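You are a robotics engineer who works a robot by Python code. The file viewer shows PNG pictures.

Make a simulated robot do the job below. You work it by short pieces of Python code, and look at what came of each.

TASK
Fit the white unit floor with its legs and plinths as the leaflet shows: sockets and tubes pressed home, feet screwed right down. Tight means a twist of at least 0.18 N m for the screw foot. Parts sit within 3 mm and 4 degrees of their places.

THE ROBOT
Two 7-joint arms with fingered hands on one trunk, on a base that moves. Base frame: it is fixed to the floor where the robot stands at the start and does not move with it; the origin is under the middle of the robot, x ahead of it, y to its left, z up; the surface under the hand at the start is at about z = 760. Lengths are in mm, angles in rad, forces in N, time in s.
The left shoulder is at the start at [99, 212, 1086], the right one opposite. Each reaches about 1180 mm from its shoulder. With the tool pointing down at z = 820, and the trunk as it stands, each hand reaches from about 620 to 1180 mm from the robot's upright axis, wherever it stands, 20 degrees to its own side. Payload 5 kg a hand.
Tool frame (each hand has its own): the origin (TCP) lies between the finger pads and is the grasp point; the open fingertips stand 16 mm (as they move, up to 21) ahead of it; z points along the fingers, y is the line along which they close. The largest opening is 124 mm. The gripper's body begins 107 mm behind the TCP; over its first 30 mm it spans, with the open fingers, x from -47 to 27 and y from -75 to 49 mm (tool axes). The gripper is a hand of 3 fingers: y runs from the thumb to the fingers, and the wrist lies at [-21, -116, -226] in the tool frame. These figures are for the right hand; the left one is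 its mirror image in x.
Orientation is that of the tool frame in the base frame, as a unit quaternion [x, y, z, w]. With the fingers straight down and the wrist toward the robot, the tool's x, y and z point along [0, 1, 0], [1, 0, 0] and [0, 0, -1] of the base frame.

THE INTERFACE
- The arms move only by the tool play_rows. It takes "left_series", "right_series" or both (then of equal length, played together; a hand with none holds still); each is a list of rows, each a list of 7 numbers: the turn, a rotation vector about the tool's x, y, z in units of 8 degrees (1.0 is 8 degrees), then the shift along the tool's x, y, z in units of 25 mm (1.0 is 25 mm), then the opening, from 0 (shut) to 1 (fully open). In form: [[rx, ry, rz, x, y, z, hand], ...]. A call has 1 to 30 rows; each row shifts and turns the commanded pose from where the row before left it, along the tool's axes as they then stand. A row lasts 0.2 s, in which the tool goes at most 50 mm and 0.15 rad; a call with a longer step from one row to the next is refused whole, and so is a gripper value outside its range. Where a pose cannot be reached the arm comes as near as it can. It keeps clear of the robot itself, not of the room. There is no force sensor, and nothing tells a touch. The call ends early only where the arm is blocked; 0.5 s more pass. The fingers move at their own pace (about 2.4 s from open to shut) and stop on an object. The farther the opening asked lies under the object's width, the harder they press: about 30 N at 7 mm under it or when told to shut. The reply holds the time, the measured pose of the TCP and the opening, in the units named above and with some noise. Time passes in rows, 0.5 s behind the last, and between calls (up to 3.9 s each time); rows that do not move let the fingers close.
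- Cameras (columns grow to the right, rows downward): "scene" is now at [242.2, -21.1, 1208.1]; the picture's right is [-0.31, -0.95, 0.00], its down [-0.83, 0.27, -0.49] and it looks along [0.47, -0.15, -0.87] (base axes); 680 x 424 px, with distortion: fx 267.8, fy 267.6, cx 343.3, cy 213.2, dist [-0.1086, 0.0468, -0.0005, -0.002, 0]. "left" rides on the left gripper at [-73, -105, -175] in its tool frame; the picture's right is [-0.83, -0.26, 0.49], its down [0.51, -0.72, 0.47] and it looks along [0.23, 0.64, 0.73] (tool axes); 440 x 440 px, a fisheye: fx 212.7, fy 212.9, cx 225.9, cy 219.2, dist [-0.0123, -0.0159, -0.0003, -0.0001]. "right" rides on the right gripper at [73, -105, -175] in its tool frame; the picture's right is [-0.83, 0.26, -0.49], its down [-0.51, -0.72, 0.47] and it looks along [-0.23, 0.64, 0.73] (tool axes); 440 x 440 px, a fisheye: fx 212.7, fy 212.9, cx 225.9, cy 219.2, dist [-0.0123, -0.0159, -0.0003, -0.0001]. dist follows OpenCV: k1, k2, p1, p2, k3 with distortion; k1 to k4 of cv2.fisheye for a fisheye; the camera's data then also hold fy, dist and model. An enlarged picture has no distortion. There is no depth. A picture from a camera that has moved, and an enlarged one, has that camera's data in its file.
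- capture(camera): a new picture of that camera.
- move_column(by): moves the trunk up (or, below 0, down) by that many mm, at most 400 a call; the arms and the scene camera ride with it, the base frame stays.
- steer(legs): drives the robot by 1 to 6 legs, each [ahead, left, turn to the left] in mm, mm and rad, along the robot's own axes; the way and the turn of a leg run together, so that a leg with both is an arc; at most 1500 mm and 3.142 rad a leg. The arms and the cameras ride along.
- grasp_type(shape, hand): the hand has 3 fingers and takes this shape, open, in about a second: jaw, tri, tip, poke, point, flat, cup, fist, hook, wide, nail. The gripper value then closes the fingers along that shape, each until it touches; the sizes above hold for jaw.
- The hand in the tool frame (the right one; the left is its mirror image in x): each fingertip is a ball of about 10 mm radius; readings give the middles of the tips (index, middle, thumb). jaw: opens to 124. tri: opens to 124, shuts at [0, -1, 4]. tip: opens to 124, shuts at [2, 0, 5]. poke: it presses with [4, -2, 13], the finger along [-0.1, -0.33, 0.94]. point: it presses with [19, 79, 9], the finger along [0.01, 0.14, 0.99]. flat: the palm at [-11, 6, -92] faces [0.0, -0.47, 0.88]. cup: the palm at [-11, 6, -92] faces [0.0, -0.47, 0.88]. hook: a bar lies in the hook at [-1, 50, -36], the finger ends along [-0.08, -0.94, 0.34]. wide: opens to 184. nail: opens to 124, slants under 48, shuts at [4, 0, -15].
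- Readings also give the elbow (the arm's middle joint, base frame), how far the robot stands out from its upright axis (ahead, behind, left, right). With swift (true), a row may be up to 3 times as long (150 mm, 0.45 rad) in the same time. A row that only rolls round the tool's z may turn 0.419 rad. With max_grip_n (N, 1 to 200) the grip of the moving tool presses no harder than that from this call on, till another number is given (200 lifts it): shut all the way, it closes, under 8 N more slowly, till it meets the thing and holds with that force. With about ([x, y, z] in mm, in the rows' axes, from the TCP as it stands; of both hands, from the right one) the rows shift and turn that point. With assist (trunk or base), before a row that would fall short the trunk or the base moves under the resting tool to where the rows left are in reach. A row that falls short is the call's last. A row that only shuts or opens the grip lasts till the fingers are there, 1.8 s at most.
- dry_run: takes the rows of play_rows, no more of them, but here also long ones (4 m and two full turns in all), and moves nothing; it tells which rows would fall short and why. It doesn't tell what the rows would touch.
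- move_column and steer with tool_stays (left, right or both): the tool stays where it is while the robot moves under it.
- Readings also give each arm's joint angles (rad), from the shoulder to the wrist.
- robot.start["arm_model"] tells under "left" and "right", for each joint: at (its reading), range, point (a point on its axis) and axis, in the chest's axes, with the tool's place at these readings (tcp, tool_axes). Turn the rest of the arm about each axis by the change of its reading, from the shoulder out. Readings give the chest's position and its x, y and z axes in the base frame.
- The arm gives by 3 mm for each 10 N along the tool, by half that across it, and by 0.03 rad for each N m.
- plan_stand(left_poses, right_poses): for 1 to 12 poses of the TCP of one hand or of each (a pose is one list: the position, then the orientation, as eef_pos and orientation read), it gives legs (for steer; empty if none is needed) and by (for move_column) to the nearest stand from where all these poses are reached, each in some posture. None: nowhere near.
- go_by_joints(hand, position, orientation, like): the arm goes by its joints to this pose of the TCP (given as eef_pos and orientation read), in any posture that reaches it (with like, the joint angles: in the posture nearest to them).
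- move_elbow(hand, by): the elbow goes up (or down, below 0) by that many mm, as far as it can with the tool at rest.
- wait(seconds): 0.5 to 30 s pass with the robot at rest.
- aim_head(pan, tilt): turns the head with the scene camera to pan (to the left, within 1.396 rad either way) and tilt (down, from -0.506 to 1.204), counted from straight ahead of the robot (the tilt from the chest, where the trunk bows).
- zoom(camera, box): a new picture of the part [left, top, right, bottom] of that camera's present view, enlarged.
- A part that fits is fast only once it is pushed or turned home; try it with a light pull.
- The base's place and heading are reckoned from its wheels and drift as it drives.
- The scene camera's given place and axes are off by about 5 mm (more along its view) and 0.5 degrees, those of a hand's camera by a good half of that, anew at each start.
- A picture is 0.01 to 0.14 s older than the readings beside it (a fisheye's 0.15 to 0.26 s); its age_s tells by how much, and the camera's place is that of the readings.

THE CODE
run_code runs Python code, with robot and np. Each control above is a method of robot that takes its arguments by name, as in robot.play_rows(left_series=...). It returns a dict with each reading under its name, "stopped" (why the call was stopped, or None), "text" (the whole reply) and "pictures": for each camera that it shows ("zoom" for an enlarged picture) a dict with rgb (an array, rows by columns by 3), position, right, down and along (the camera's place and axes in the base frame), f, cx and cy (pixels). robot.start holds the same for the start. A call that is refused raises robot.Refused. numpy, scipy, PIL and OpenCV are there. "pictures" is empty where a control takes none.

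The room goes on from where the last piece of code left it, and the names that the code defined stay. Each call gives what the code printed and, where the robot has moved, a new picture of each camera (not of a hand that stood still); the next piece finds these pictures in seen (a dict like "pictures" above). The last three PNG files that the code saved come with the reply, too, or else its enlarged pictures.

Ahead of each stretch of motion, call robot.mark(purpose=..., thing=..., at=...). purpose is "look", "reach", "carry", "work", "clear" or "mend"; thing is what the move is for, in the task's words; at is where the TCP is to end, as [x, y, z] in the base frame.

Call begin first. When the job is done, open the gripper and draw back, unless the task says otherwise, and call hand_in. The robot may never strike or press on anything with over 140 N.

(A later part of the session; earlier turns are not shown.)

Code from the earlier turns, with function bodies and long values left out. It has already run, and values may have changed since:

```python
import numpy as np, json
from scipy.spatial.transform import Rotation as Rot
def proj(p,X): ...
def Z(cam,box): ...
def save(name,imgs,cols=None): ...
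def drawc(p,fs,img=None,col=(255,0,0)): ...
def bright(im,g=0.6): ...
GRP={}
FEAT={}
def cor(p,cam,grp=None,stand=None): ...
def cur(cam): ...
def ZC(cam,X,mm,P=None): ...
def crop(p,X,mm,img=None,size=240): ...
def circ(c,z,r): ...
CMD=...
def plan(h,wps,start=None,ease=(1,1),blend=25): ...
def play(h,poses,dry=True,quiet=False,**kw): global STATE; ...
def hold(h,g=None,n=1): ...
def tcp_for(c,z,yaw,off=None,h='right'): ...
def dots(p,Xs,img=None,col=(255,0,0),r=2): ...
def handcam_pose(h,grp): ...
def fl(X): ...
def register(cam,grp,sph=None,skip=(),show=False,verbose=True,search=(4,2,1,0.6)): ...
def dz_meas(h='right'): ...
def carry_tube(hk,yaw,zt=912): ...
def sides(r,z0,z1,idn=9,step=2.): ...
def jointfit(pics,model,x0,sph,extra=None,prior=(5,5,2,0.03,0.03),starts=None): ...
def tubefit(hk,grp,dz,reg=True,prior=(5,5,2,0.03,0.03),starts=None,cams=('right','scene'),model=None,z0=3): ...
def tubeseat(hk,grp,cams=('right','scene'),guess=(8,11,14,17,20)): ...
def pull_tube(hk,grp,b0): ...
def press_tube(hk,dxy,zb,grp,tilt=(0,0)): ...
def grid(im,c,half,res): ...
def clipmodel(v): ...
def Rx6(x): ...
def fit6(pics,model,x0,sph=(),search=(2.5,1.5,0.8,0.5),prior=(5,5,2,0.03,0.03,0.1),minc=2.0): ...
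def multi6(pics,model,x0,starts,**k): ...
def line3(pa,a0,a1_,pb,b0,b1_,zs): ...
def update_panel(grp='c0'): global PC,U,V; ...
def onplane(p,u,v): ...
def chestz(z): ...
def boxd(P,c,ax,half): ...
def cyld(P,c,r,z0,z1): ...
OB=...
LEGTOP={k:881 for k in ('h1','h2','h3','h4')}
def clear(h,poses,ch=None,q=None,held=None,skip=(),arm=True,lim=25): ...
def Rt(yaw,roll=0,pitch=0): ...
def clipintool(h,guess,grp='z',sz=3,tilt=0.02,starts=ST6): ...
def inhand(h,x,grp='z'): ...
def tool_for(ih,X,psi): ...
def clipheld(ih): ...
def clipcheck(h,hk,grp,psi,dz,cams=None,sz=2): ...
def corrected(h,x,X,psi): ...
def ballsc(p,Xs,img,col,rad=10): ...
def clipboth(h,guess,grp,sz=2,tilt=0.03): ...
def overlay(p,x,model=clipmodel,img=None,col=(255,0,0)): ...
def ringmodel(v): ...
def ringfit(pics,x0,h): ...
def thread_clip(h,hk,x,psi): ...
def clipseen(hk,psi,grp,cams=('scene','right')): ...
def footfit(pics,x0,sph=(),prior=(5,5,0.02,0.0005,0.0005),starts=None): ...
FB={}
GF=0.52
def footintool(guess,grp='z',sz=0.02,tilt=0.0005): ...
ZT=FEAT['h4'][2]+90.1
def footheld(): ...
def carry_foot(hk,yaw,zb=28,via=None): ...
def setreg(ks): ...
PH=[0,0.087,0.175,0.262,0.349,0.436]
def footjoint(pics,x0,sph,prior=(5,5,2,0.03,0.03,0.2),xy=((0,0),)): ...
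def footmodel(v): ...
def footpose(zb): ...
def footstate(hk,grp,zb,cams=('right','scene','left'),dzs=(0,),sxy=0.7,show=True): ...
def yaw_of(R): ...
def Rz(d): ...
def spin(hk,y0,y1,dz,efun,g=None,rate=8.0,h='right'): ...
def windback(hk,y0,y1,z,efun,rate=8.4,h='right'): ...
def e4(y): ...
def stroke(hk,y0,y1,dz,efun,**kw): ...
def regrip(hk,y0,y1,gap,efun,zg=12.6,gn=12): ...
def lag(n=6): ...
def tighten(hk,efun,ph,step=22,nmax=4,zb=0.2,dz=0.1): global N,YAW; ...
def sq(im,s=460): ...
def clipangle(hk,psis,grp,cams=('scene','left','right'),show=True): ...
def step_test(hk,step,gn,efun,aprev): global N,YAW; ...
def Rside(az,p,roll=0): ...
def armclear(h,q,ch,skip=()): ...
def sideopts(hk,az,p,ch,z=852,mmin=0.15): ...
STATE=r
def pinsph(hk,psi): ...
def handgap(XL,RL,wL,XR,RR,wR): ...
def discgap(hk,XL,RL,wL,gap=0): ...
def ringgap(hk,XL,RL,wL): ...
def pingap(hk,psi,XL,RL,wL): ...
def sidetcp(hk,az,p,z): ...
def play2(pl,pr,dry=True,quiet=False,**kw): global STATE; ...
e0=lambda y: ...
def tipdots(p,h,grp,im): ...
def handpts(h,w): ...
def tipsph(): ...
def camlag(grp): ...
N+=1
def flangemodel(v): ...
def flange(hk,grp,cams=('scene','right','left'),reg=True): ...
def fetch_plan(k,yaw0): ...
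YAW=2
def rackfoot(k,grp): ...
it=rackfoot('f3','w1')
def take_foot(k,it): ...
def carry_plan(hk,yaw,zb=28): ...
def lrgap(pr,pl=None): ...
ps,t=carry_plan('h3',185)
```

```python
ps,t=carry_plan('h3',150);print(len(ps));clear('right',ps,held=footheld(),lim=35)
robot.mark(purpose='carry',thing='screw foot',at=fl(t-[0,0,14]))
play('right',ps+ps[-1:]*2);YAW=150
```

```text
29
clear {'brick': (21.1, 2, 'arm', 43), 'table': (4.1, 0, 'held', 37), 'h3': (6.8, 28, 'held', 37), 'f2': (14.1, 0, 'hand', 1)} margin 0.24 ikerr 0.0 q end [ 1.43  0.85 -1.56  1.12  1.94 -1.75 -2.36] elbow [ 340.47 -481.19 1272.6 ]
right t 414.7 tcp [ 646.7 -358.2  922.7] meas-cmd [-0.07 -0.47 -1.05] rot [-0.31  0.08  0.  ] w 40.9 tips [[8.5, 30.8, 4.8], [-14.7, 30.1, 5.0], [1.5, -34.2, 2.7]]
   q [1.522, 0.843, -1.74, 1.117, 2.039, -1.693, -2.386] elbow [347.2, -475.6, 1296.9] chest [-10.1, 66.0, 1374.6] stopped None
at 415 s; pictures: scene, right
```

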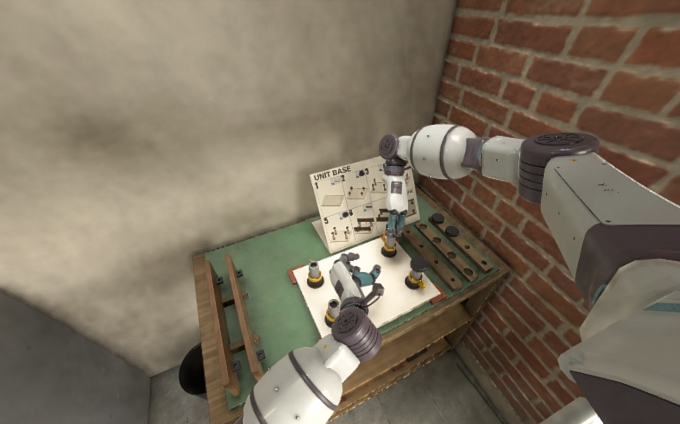

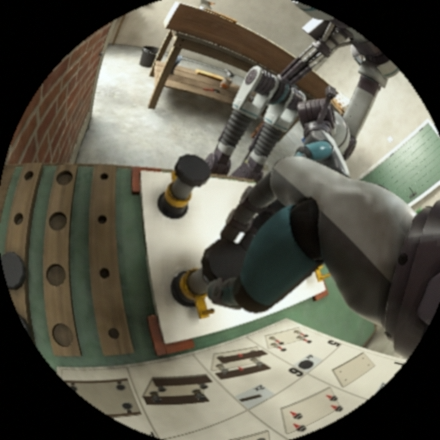

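```python
def footstate(hk,grp,zb,cams=('right','scene','left'),dzs=(0,),sxy=0.7,show=True,xy=((0,0),),st=0.02):
    c=FEAT[hk];setreg([k for k in ('h1','h2','h3','h4') if k!=hk and LEGTOP[k]<885]);pics=[];m=c+[0,0,97+zb]
    for cam in cams:
        try: register(cam,grp,verbose=False)
        except Exception: GRP[cam,grp]=np.zeros(6);print('no reg',cam)
        if cam=='left':
            p=cor(cur('left'),'left',grp);u,v=proj(p,m);r=max(16,213*48/np.linalg.norm(p['position']-m));pics.append(cor(Z('left',[u-r,v-r,u+r,v+r]),'left',grp))
        else: pics.append(cor(ZC(cam,m,80),cam,grp))
    y,info,ims,n=multi6(pics,footmodel,np.r_[c+[0,0,90.1+zb],0,0,0],[(a,b,d,0,0,ph) for ph in PH for d in dzs for a,b in xy],prior=(sxy,sxy,4,st,st,0.2),search=(2,1.2,0.7,0.5),minc=0.8,sph=tipsph())
    print('foot off',(y[:3]-c)[:2],'gap %.2f'%(y[2]-c[2]-90.1),'tilt',np.degrees(y[3:5]),'phase %.1f'%(np.degrees(y[5])%30),n,[sum(v[0] for v in i.values()) for i in info])
    if 'right' in cams:
        pt,Rt_=handcam_pose('right',grp);a=Rt_.T@Rx6(y)[:,0];print('   in tool',Rt_.T@(y[:3]-pt),'phase in tool %.1f'%(np.degrees(np.arctan2(a[1],a[0]))%30),'tool-cmd',pt-CMD['right'][0],np.degrees(Rot.from_matrix(Rt_@CMD['right'][1].T).as_rotvec()))
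    if show: save('a.png',[crop(p,m-[0,0,8],100,im,420) if cam!='left' else sq(im,420) for p,im,cam in zip(pics,ims,cams)],3)
    global FPICS;FPICS=pics
    return y
y=footstate('h3','w2',27,sxy=4,dzs=(0,-2,2),xy=((0,0),(1.5,0),(-1.5,0),(0,1.5),(0,-1.5)),st=0.04)
for cam in ('right','scene','left'): register(cam,'w2')
p=cor(cur('left'),'left','w2');u,v=proj(p,FEAT['h3']+[0,0,100]);p=cor(Z('left',[u-28,v-28,u+28,v+28]),'left','w2');im=np.ascontiguousarray(bright(p['rgb']))
Rm=Rx6(y);dots(p,np.array([y[:3]-Rm[:,2]*d for d in np.arange(0,18,1.)]),im);drawc(p,circ(FEAT['h3'],FEAT['h3'][2]+89,10.1),im,(0,0,255));save('b.png',[sq(im,600)],1)
```

```text
foot off [-2.09 -0.52] gap 27.92 tilt [1.14 0.82] phase 17.8 163 [99, 63, 61]
   in tool [-1.73  0.1  14.35] phase in tool 12.3 tool-cmd [-0.6   0.12 -0.75] [-0.16 -0.05  0.12]
reg right [0.69 0.59 0.33] [ 0.05 -0.07 -0.13] n 113 inl 0.95 {0: (50, 0.02), 1: (18, 0.02), 2: (45, 0.01)}
reg scene [0.32 0.1  0.67] [ 0.01 -0.07 -0.15] n 308 inl 0.91 {0: (86, 0.0), 1: (50, 0.01), 2: (55, -0.0), 3: (65, -0.03), 4: (36, -0.21), 5: (16, -0.34)}
reg left [ 1.17  0.36 -0.42] [ 0.    0.07 -0.15] n 74 inl 0.99 {0: (41, 0.03), 1: (33, 0.01)}
at 415 s; pictures: a.png, b.png
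```

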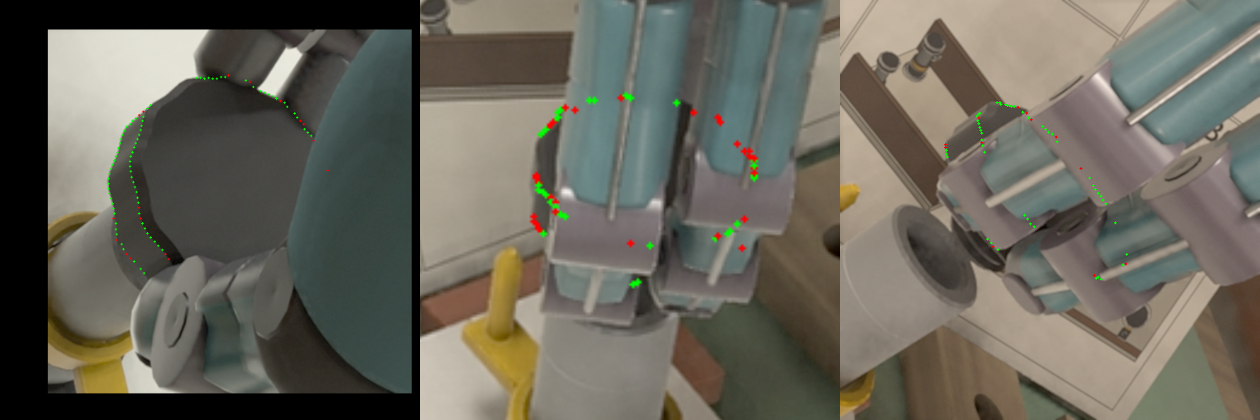

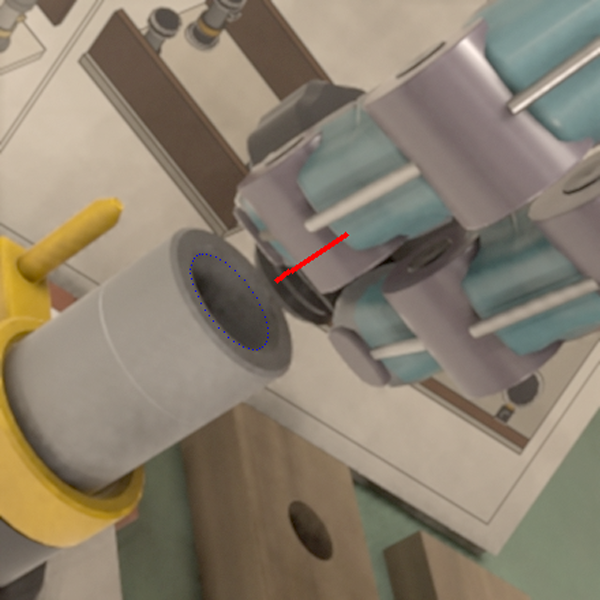

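```python
c=FEAT['h3'];pt,Rt_=handcam_pose('right','w2')
for zin in (14.0,14.8,15.6):
    x0=pt+Rt_@np.array([-2.9,-0.7,zin])
    y1,info,ims,n=multi6(FPICS[:1],footmodel,np.r_[x0,0,0,0],[(0,0,0,0,0,ph) for ph in PH],prior=(3,3,0.05,0.03,0.03,0.2),search=(2,1.2,0.7,0.5),minc=0.8,sph=tipsph())
    print(zin,'off',(y1[:3]-c)[:2],'tilt',np.degrees(y1[3:5]),n,'in tool',Rt_.T@(y1[:3]-pt),'stud end',(y1[:3]-17*Rx6(y1)[:,2]-c)[:2])
p=cor(cur('left'),'left','w2');u,v=proj(p,c+[0,0,98]);p=cor(Z('left',[u-15,v-15,u+15,v+15]),'left','w2');im=np.ascontiguousarray(bright(p['rgb']))
for r_ in (8.0,):
    drawc(p,circ(c,c[2]+90.1+28-17,r_),im,(255,0,0))
drawc(p,circ(c,c[2]+89,10.1),im,(0,0,255));save('b.png',[sq(im,700)],1)
print(p['position'])
```

```text
14.0 off [-1.81 -0.96] tilt [0.04 0.29] 86 in tool [-1.5  -0.37 14.  ] stud end [-1.89 -0.95]
14.8 off [-2.15 -0.58] tilt [-0.01  0.57] 86 in tool [-1.67  0.12 14.8 ] stud end [-2.32 -0.58]
15.6 off [-2.5 -0.2] tilt [-0.1   0.86] 84 in tool [-1.82  0.62 15.6 ] stud end [-2.76 -0.23]
[ 382.72 -141.92 1066.7 ]
at 415 s; pictures: b.png
```

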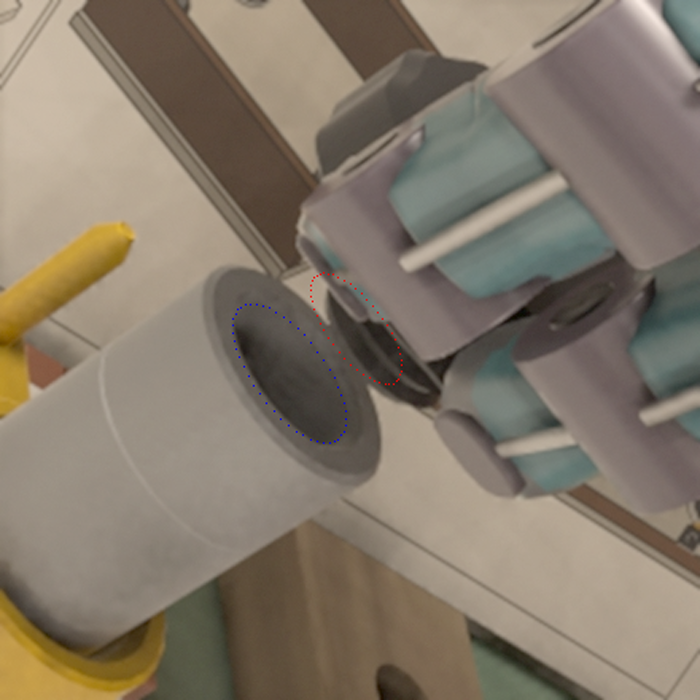

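```python
X=CMD['right'][0]+[2.3,0.8,-8.8]
ps=plan('right',[(X,None,None,4)])
play('right',ps+ps[-1:]*2)
def studview(hk,grp,zb):
    c=FEAT[hk];register('right',grp,verbose=False);pt,Rt_=handcam_pose('right',grp);p=cor(ZC('right',c+[0,0,97+zb],80),'right',grp)
    x0=pt+Rt_@np.array([-2.5,-0.5,14.6])
    y1,info,ims,n=multi6([p],footmodel,np.r_[x0,0,0,0],[(0,0,0,0,0,ph) for ph in PH],prior=(3,3,0.05,0.03,0.03,0.2),search=(2,1.2,0.7,0.5),minc=0.8,sph=tipsph())
    print('off',(y1[:3]-c)[:2],'gap %.1f'%(y1[2]-c[2]-90.1),'tilt',np.degrees(y1[3:5]),n,'in tool',Rt_.T@(y1[:3]-pt),'stud end',(y1[:3]-17*Rx6(y1)[:,2]-c)[:2],'tool-cmd',pt-CMD['right'][0])
    out=[sq(ims[0],460)]
    for cam in ('left','scene'):
        try: register(cam,grp,verbose=False)
        except Exception: pass
        p=cor(cur(cam),cam,grp);u,v=proj(p,c+[0,0,95]);p=cor(Z('left',[u-17,v-17,u+17,v+17]) if cam=='left' else ZC('scene',c+[0,0,95],45),cam,grp);im=np.ascontiguousarray(bright(p['rgb']))
        drawc(p,circ(c,c[2]+90.1+zb-16,9.4),im,(255,0,0));drawc(p,circ(c,c[2]+89,10.1),im,(0,0,255));out.append(sq(im,460))
    save('b.png',out,3);return y1
y1=studview('h3','w3',19)
```

```text
right t 416.0 tcp [ 649.1 -357.   913.8] meas-cmd [ 0.03 -0.07 -1.15] rot [-0.31  0.08  0.  ] w 40.9 tips [[8.9, 29.5, 5.1], [-14.7, 30.1, 5.0], [0.6, -34.8, 2.5]]
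   q [1.51, 0.829, -1.737, 1.096, 2.035, -1.688, -2.395] elbow [348.5, -472.1, 1294.3] chest [-10.1, 65.9, 1374.5] stopped None
off [ 1.24 -0.47] gap 18.8 tilt [-0.11  0.6 ] 93 in tool [-1.99  0.12 14.6 ] stud end [ 1.06 -0.5 ] tool-cmd [ 0.34 -0.87 -0.83]
at 416 s; pictures: scene, right, b.png
```

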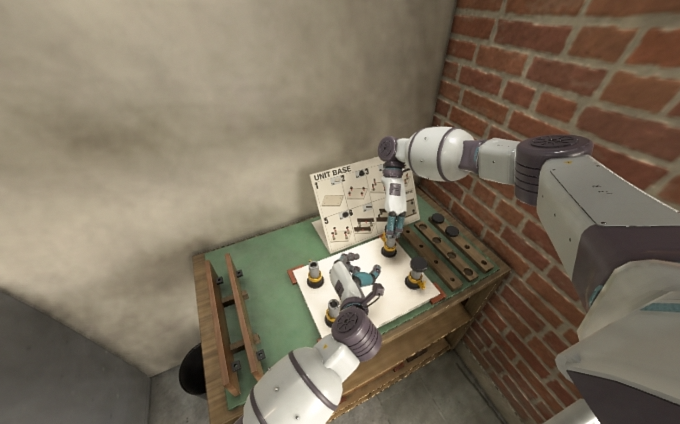

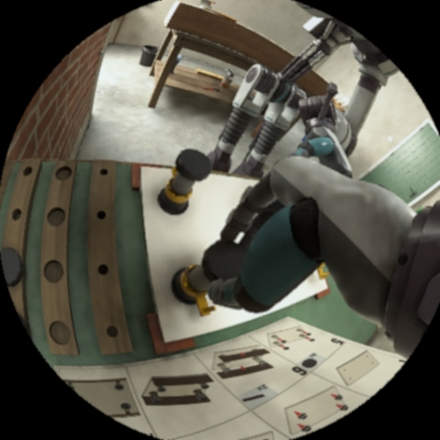

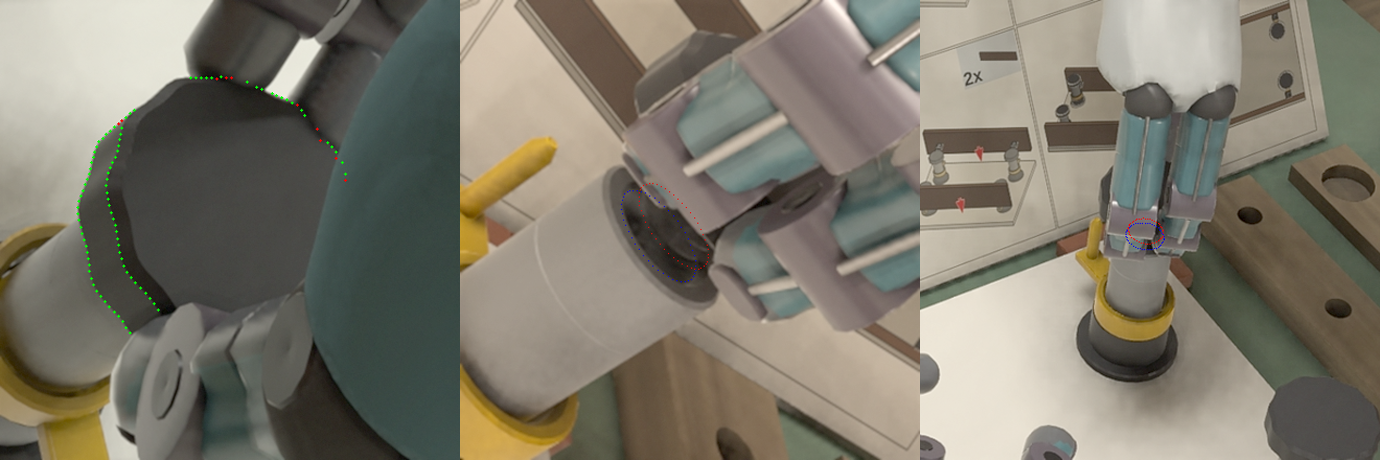

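```python
X=CMD['right'][0]+[-0.7,0.3,-8.0]
ps=plan('right',[(X,None,None,2.5)])
robot.mark(purpose='work',thing='screw foot',at=fl(X))
play('right',ps+ps[-1:]*2)
y1=studview('h3','w4',14.2)
```

```text
right t 417.5 tcp [ 647.8 -356.6  909. ] meas-cmd [-0.57  0.03  2.05] rot [-0.21  0.14  0.  ] w 40.9 tips [[9.1, 30.9, 4.8], [-14.7, 30.1, 5.0], [0.7, -32.7, 3.0]]
   q [1.499, 0.827, -1.733, 1.091, 2.033, -1.684, -2.398] elbow [352.6, -471.4, 1287.5] chest [-9.8, 67.3, 1376.8] stopped None
off [-0.55  2.4 ] gap 14.5 tilt [-0.61  0.84] 92 in tool [-1.91  0.39 14.6 ] stud end [-0.8   2.22] tool-cmd [-0.49  1.64  2.85]
at 418 s; pictures: scene, right, b.png
```

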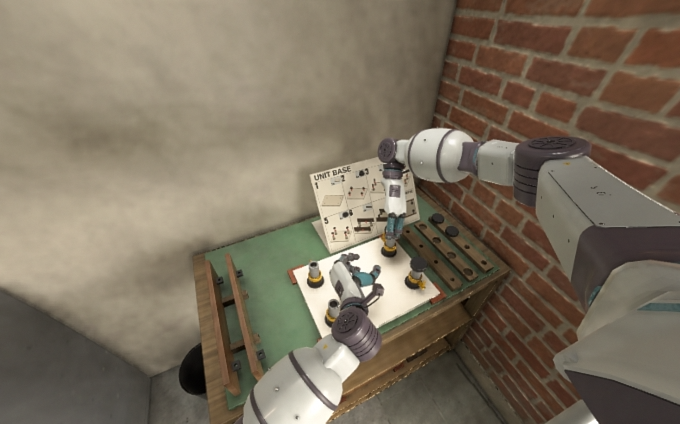

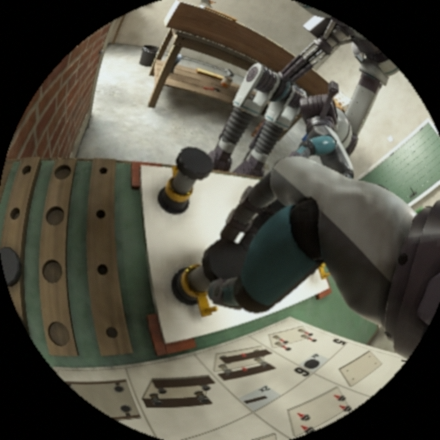

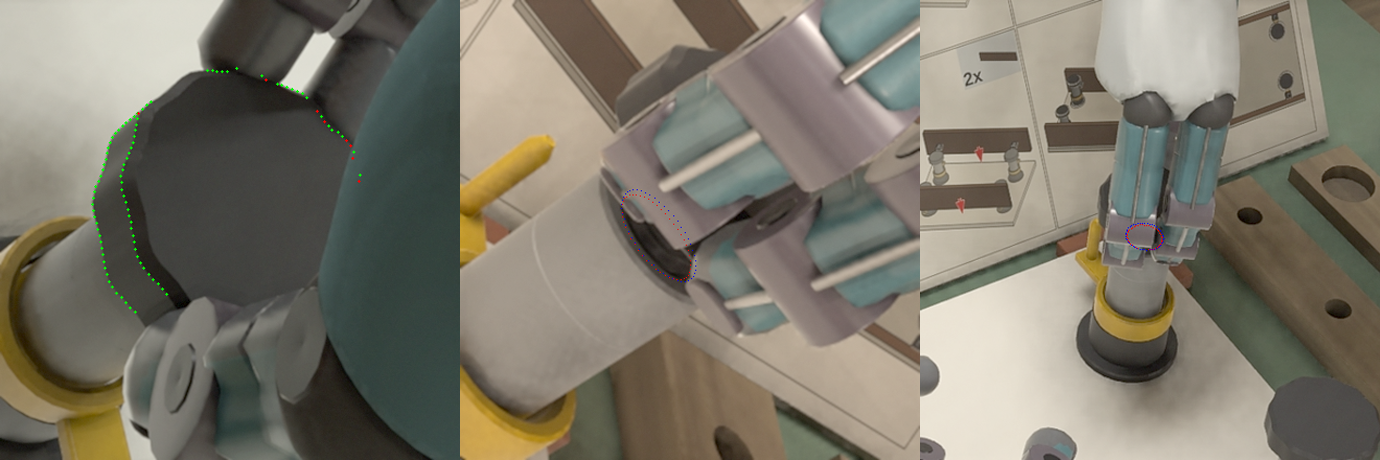

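```python
ps=spin('h3',150,-98,2.2,e0,rate=8.56);print(len(ps),min(lrgap(ps)));clear('right',ps,skip=('h3',),lim=40)
robot.mark(purpose='work',thing='screw foot',at=fl(ps[-1][0]))
play('right',ps);YAW=-98
y=footstate('h3','w5',12.2,dzs=(0,1.5))
```

```text
30 111
clear {} margin 0.15 ikerr 0.0 q end [ 1.25  0.9  -1.42  1.62  0.85 -1.86  2.42] elbow [ 300.9  -498.31 1231.15]
right t 424.0 tcp [ 649.8 -356.7  907.3] meas-cmd [-0.48 -0.88  2.55] rot [0.  0.  0.2] w 40.4 tips [[8.7, 29.3, 4.8], [-14.7, 30.1, 5.0], [0.7, -32.7, 3.0]]
   q [1.401, 0.909, -1.627, 1.627, 0.951, -1.791, 2.478] elbow [315.4, -501.1, 1266.7] chest [-9.4, 67.2, 1376.7] stopped None
foot off [ 0.89 -0.43] gap 11.46 tilt [-0.58 -0.31] phase 12.8 265 [96, 129, 69]
   in tool [-2.25  0.26 14.59] phase in tool 9.6 tool-cmd [ 1.94 -0.21  2.03] [-0.09  0.04  0.42]
at 424 s; pictures: scene, right, a.png
```

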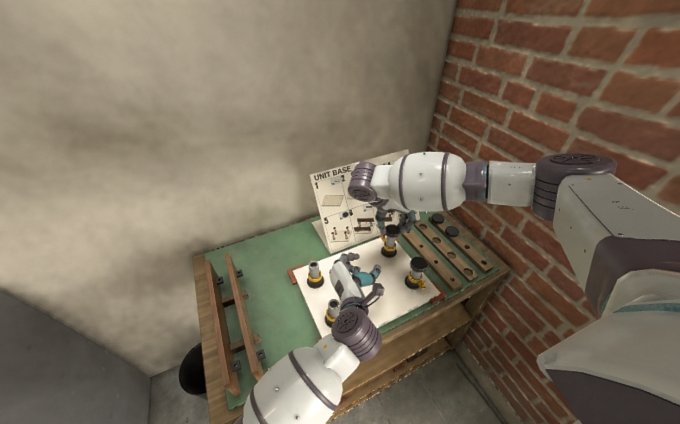

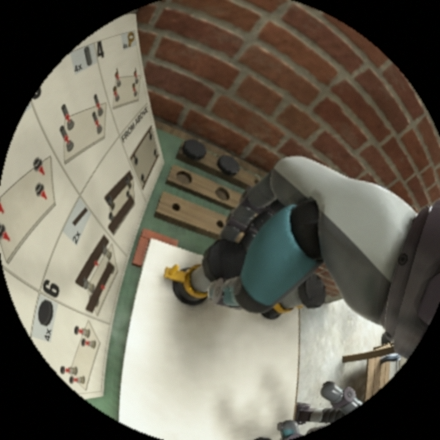

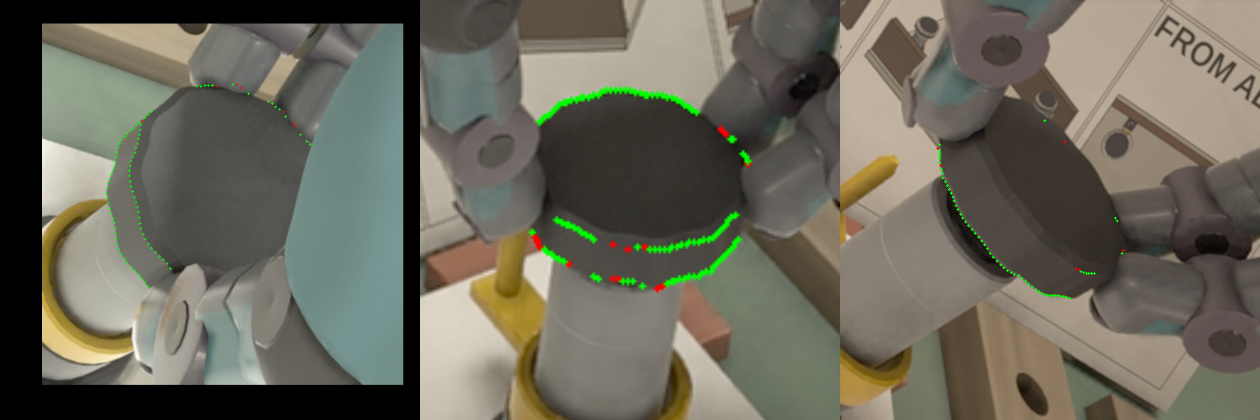

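```python
GF=0.55
def cycle(hk,ya,yb,gap,efun,gn=12,n=1,tag='x'):
    global YAW,N
    for k in range(n):
        regrip(hk,YAW,ya,gap,efun,zg=13.2,gn=gn)
        dz=3.35*(ya-yb)/360
        stroke(hk,ya,yb,dz+0.6,efun,quiet=True);YAW=yb
        print('t %.1f'%STATE['clock'],'dz',round(dz_meas(),1),'tips',STATE['right_fingertips'])
        y=footstate(hk,'s%d'%N,gap-dz);N+=1;g=y[2]-FEAT[hk][2]-90.1
        if abs(gap-dz-g)>0.9: print('unexpected');return g
        gap=0.5*(gap-dz)+0.5*g
    return gap
gap=cycle('h3',150,-98,11.5,e0,n=2);print(gap)
```

```text
regrip tips [[9.5, 29.7, 4.2], [-14.8, 31.5, 4.3], [0.8, -34.7, 4.5]] w 43.5
t 440.2 dz -0.4 tips [[9.5, 29.7, 4.2], [-15.6, 31.3, 5.0], [0.8, -34.7, 4.5]]
foot off [-0.82 -0.14] gap 11.16 tilt [-0.09 -0.5 ] phase 6.1 312 [92, 152, 142]
   in tool [-3.22 -0.77  9.91] phase in tool 16.1 tool-cmd [-0.59 -0.04 -0.74] [ 0.09 -0.06  0.2 ]
unexpected
11.157400387414128
at 440 s; pictures: scene, right, a.png
```

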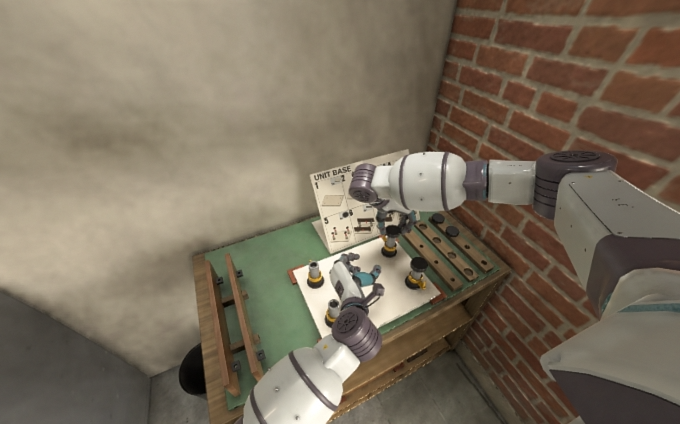

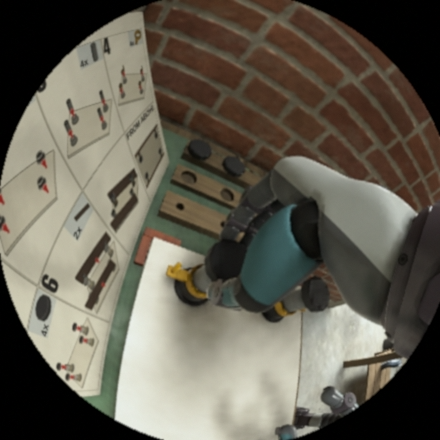

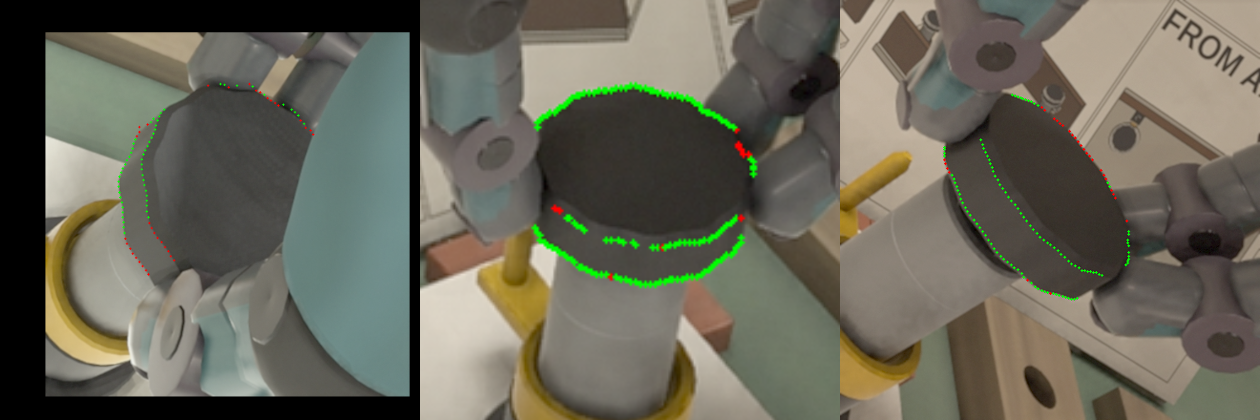

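```python
def openmeasure(hk,gap,cams=('right','scene','left')):
    global N
    robot.mark(purpose='reach',thing='screw foot (new grip for the next turn)',at=fl(CMD['right'][0]))
    play('right',hold('right',GF,1),dry=False,quiet=True)
    y=footstate(hk,'s%d'%N,gap,cams=cams,sxy=0.05,st=0.002,dzs=(0,1,-1));N+=1
    return y[2]-FEAT[hk][2]-90.1,np.degrees(y[5])%30
g,ph=openmeasure('h3',9.8)
a=clipangle('h3',4.4+np.arange(-9,10,3.),'s%d'%(N-1))
```

```text
foot off [-0.09 -0.21] gap 10.34 tilt [ 0.29 -0.23] phase 5.1 312 [109, 174, 135]
   in tool [-4.29 -1.46 10.27] phase in tool 17.3 tool-cmd [ 1.1  -0.88 -1.19] [-0.24 -0.13  0.4 ]
h3 clip off [-0.   -0.86 28.07] psi 3.10 325 [166, 134, 140]
at 442 s; pictures: scene, right, a.png, b.png
```

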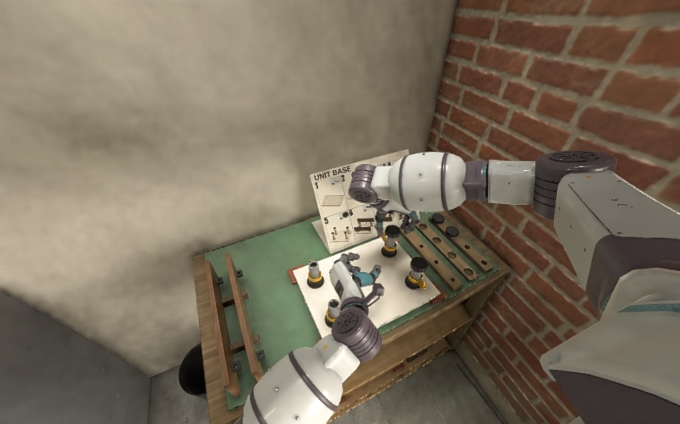

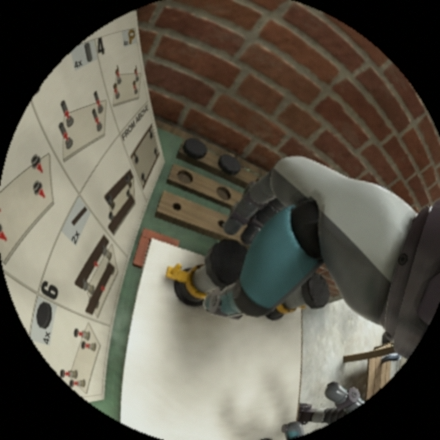

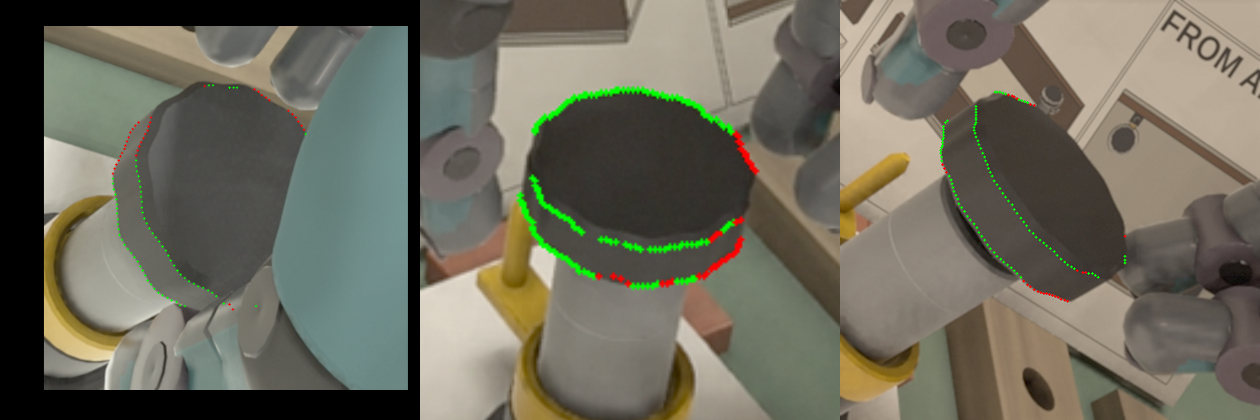

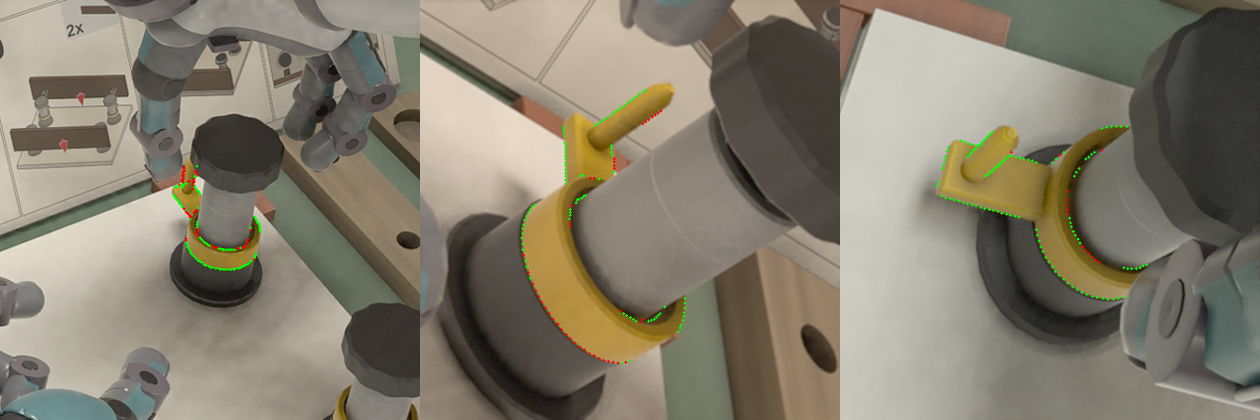

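```python
def cycle(hk,ya,yb,gap,efun,gn=12,n=1,zg=12.8):
    """starts and ends with the fingers open"""
    global YAW,N
    for k in range(n):
        ps=windback(hk,YAW,ya,ZT+gap+zg,efun,rate=8.56)
        robot.mark(purpose='reach',thing='screw foot (new grip for the next turn)',at=fl(ps[-1][0]))
        play('right',ps,quiet=True);play('right',hold('right',0.0,4),dry=False,quiet=True,max_grip_n=gn);t0=STATE['right_fingertips']
        dz=3.35*(ya-yb)/360
        stroke(hk,ya,yb,dz+0.8,efun,quiet=True);YAW=yb
        print('t %.1f'%STATE['clock'],'dz',round(dz_meas(),1),'tips',t0,STATE['right_fingertips'])
        g,ph=openmeasure(hk,gap-dz)
        if abs(gap-dz-g)>0.9: print('unexpected');return g
        gap=0.4*(gap-dz)+0.6*g
    return gap
gap=cycle('h3',150,-98,10.34,e0,n=3);print(gap)
```

```text
t 456.5 dz -1.3 tips [[8.5, 29.0, 5.2], [-16.3, 29.8, 5.4], [-0.8, -36.3, 3.7]] [[9.5, 28.3, 4.7], [-14.7, 29.4, 5.1], [1.4, -35.3, 4.0]]
foot off [-0.13  0.07] gap 7.04 tilt [-0.12 -0.29] phase 0.8 257 [108, 166, 121]
   in tool [-3.67 -2.16 11.91] phase in tool 21.4 tool-cmd [ 0.35 -1.19 -1.08] [-0.33 -0.07  0.23]
unexpected
7.041544425104604
at 458 s; pictures: scene, a.png
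```

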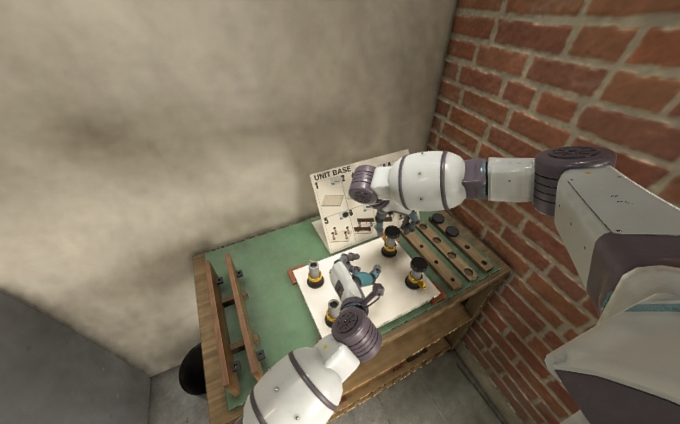

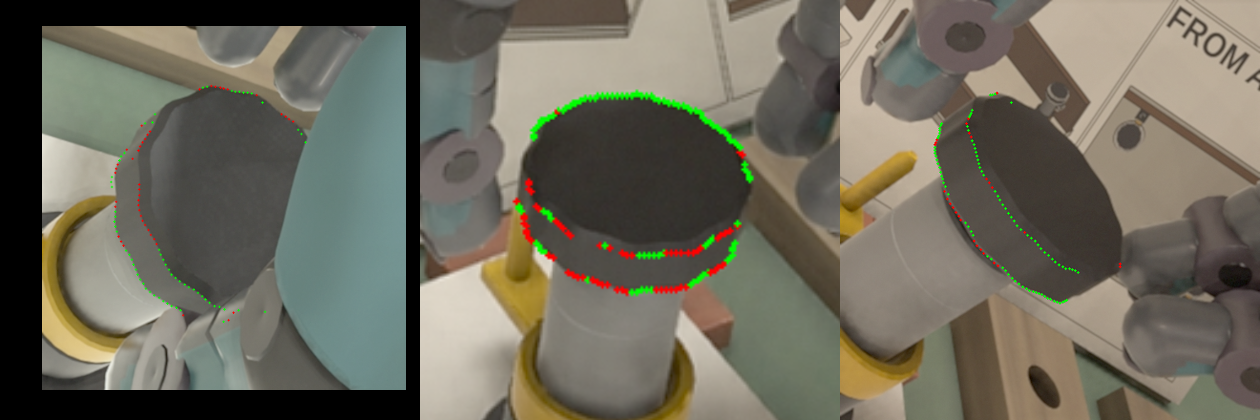

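```python
def gaps(hk,zb,pics=None,names=('right','scene','left')):
    c=FEAT[hk];o=[]
    for p,nm in zip(pics or FPICS,names):
        v=c-p['position'];v[2]=0;v/=np.linalg.norm(v);w=np.array([-v[1],v[0],0]);best=None
        for s in (-1,-0.5,0,0.5,1):
            r=multi6([p],footmodel,np.r_[c+[0,0,90.1+zb]+s*w,0,0,0],[(0,0,d,0,0,ph) for ph in PH for d in (0,1,-1)],prior=(0.02,0.02,4,0.001,0.001,0.2),search=(1.5,0.8,0.5),minc=0.8,sph=tipsph())
            if best is None or r[3]>best[0][3]: best=(r,s)
        r,s=best;o.append((nm,round(float(r[0][2]-c[2]-90.1),2),round(float(np.degrees(r[0][5])%30),1),s,int(r[3])))
    print(o);return o
o=gaps('h3',7.6)
```

```text
[('right', 8.02, 28.5, -0.5, 108), ('scene', 6.18, 28.7, 0, 109), ('left', 6.96, 28.3, 0, 111)]
at 458 s; pictures: none, as the robot has not moved
```

```python
def cycle(hk,ya,yb,gap,efun,gn=12,n=1,zg=12.8,cams=('right','scene','left')):
    """starts and ends with the fingers open"""
    global YAW,N
    for k in range(n):
        ps=windback(hk,YAW,ya,ZT+gap+zg,efun,rate=8.56)
        robot.mark(purpose='reach',thing='screw foot (new grip for the next turn)',at=fl(ps[-1][0]))
        play('right',ps,quiet=True);play('right',hold('right',0.0,4),dry=False,quiet=True,max_grip_n=gn);t0=STATE['right_fingertips']
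        dz=3.35*(ya-yb-1.5)/360
        stroke(hk,ya,yb,dz+0.8,efun,quiet=True);YAW=yb;gap-=dz
        print('t %.1f'%STATE['clock'],'dz',round(dz_meas(),1),'tips',t0,STATE['right_fingertips'])
        openmeasure(hk,gap,cams);o=gaps(hk,gap,names=cams);g=np.mean([x[1] for x in o]);print('predicted %.2f seen %.2f'%(gap,g))
        if abs(gap-g)>1.0: print('unexpected');return gap
    return gap
gap=cycle('h3',150,-98,7.3,e0,n=2);print(gap)
a=clipangle('h3',4.4+np.arange(-9,10,3.),'s%d'%(N-1));o=flange('h3','s%d'%(N-1))
```

```text
t 472.7 dz 0.1 tips [[9.1, 30.0, 4.0], [-16.2, 32.4, 5.0], [0.4, -34.0, 2.2]] [[9.1, 30.0, 4.0], [-16.2, 32.4, 5.0], [0.4, -34.0, 2.2]]
foot off [-0.04 -0.03] gap 7.23 tilt [0.07 0.02] phase 25.8 107 [44, 70, 69]
   in tool [-2.24 -3.69  8.59] phase in tool 26.1 tool-cmd [-1.18 -2.64 -1.18] [-0.38  0.06 -0.11]
[('right', 1.21, 21.2, -1, 42), ('scene', 5.45, 10.0, -1, 43), ('left', 7.09, 17.3, -1, 66)]
predicted 5.01 seen 4.58
t 488.8 dz 1.6 tips [[8.2, 30.1, 5.5], [-17.3, 31.0, 5.4], [0.2, -35.0, 4.0]] [[8.2, 30.1, 5.5], [-16.6, 30.0, 5.3], [-0.9, -34.9, 4.6]]
foot off [-0.02  0.02] gap 4.79 tilt [-0.06 -0.01] phase 14.1 140 [61, 63, 69]
   in tool [-1.66 -5.86  8.39] phase in tool 8.0 tool-cmd [-2.03 -4.65 -1.51] [-0.38 -0.08  0.16]
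[('right', 6.47, 10.0, -1, 52), ('scene', 3.32, 25.8, -0.5, 47), ('left', 2.01, 12.8, -1, 57)]
predicted 2.71 seen 3.93
unexpected
2.7123611111111114
h3 clip off [-1.18 -1.69 28.54] psi -2.63 288 [134, 116, 138]
h3 flange z [('scene', np.float64(0.56), np.int64(33)), ('right', np.float64(3.24), np.int64(36)), ('left', np.float64(0.22), np.int64(23))]
at 490 s; pictures: scene, right, a.png, b.png
```

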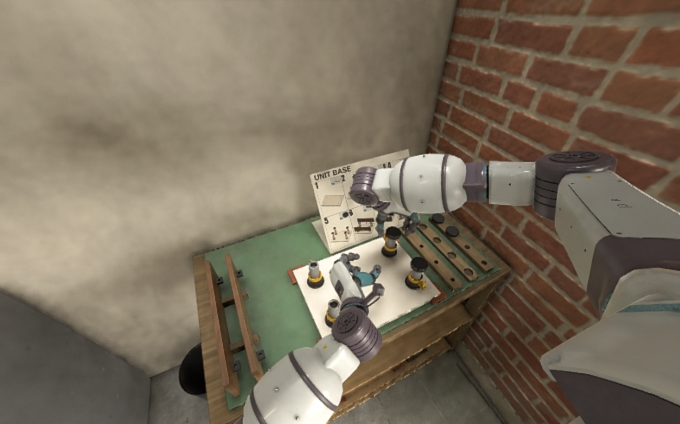

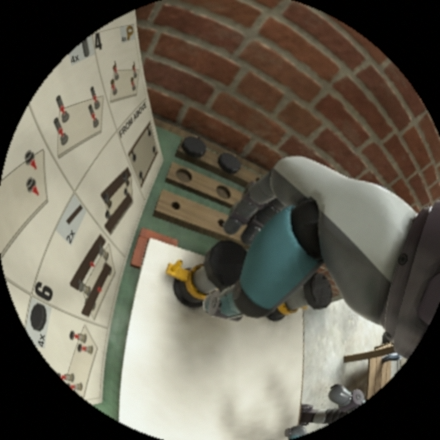

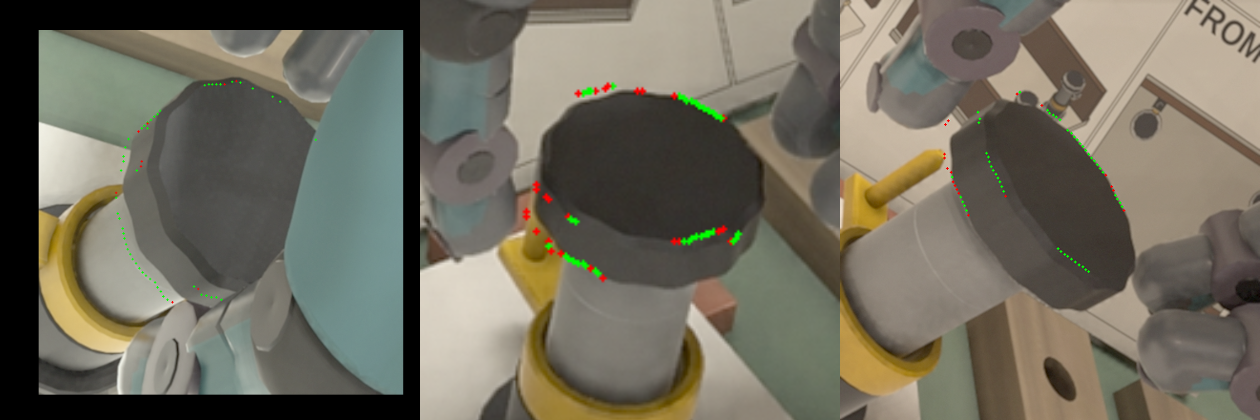

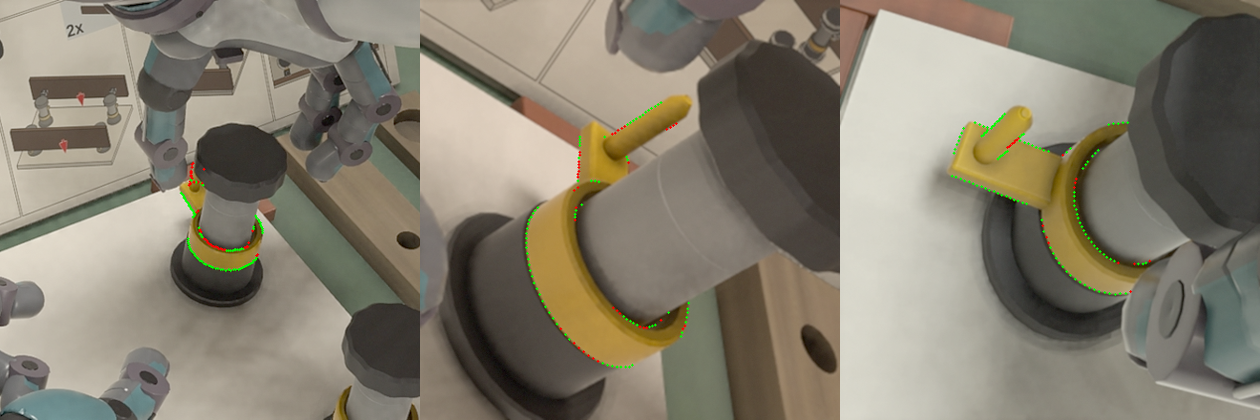

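```python
setreg(['h1','h2'])
for cam in ('scene','left','right'): register(cam,'y1',search=(6,4,2,1,0.6))
for k in list(GRP)[-40:]:
    if k[0]=='scene': print(k,GRP[k][:3],np.degrees(GRP[k][3:]))
y=footstate('h3','y1',2.8,sxy=5,st=0.05,dzs=(0,1.5),xy=((0,0),(-2,-3),(0,-3),(-2,-5),(0,-5),(-4,-3)))
c=FEAT['h3'];ims=[]
for cam in ('scene','left','right'):
    p=cor(ZC(cam,c+[0,0,45],130),cam,'y1');im=np.ascontiguousarray(bright(p['rgb']))
    for z,r in [(0.5,29.1),(41,22),(91+2.8,26.2)]: drawc(p,circ(c,c[2]+z,r),im,(0,255,0))
    ims.append(sq(im,460))
save('b.png',ims,3)
```

```text
reg scene [0.2  0.12 0.78] [-0.   -0.08 -0.16] n 306 inl 0.88 {0: (83, -0.01), 1: (49, -0.0), 2: (54, -0.11), 3: (65, -0.0), 4: (36, -0.22), 5: (19, -0.33)}
reg left [ 0.18 -0.46  0.11] [ 0.08  0.07 -0.09] n 75 inl 0.99 {0: (42, -0.05), 1: (33, 0.03)}
reg right [-1.21  0.52  0.29] [ 0.01 -0.05  0.02] n 60 inl 1.00 {1: (22, 0.02), 2: (38, 0.02)}
('scene', 'v3') [0.34 0.02 0.78] [ 0.01 -0.08 -0.16]
('scene', 'v4') [0.3  0.07 0.79] [ 0.01 -0.07 -0.15]
('scene', 'w1') [0.31 0.11 0.85] [ 0.   -0.07 -0.15]
('scene', 'w2') [0.32 0.1  0.67] [ 0.01 -0.07 -0.15]
('scene', 'w3') [0.32 0.06 0.72] [ 0.01 -0.07 -0.13]
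('scene', 'w4') [0.27 0.07 0.64] [ 0.01 -0.07 -0.14]
('scene', 'w5') [0.37 0.06 0.81] [ 0.   -0.07 -0.15]
('scene', 's28') [0.28 0.01 0.78] [ 0.01 -0.07 -0.15]
('scene', 's29') [0.2  0.03 0.72] [ 0.   -0.07 -0.16]
('scene', 's30') [0.16 0.06 0.82] [-0.   -0.07 -0.16]
('scene', 's31') [0.25 0.12 0.81] [ 0.01 -0.08 -0.16]
('scene', 's32') [0.22 0.12 0.78] [ 0.   -0.08 -0.16]
('scene', 'y1') [0.2  0.12 0.78] [-0.   -0.08 -0.16]
foot off [-1.84 -2.67] gap 3.32 tilt [ 1.07 -1.29] phase 14.5 385 [127, 174, 138]
   in tool [-3.11 -2.96  9.87] phase in tool 7.6 tool-cmd [-2.03 -4.65 -1.51] [-0.38 -0.09  0.16]
at 490 s; pictures: a.png, b.png
```

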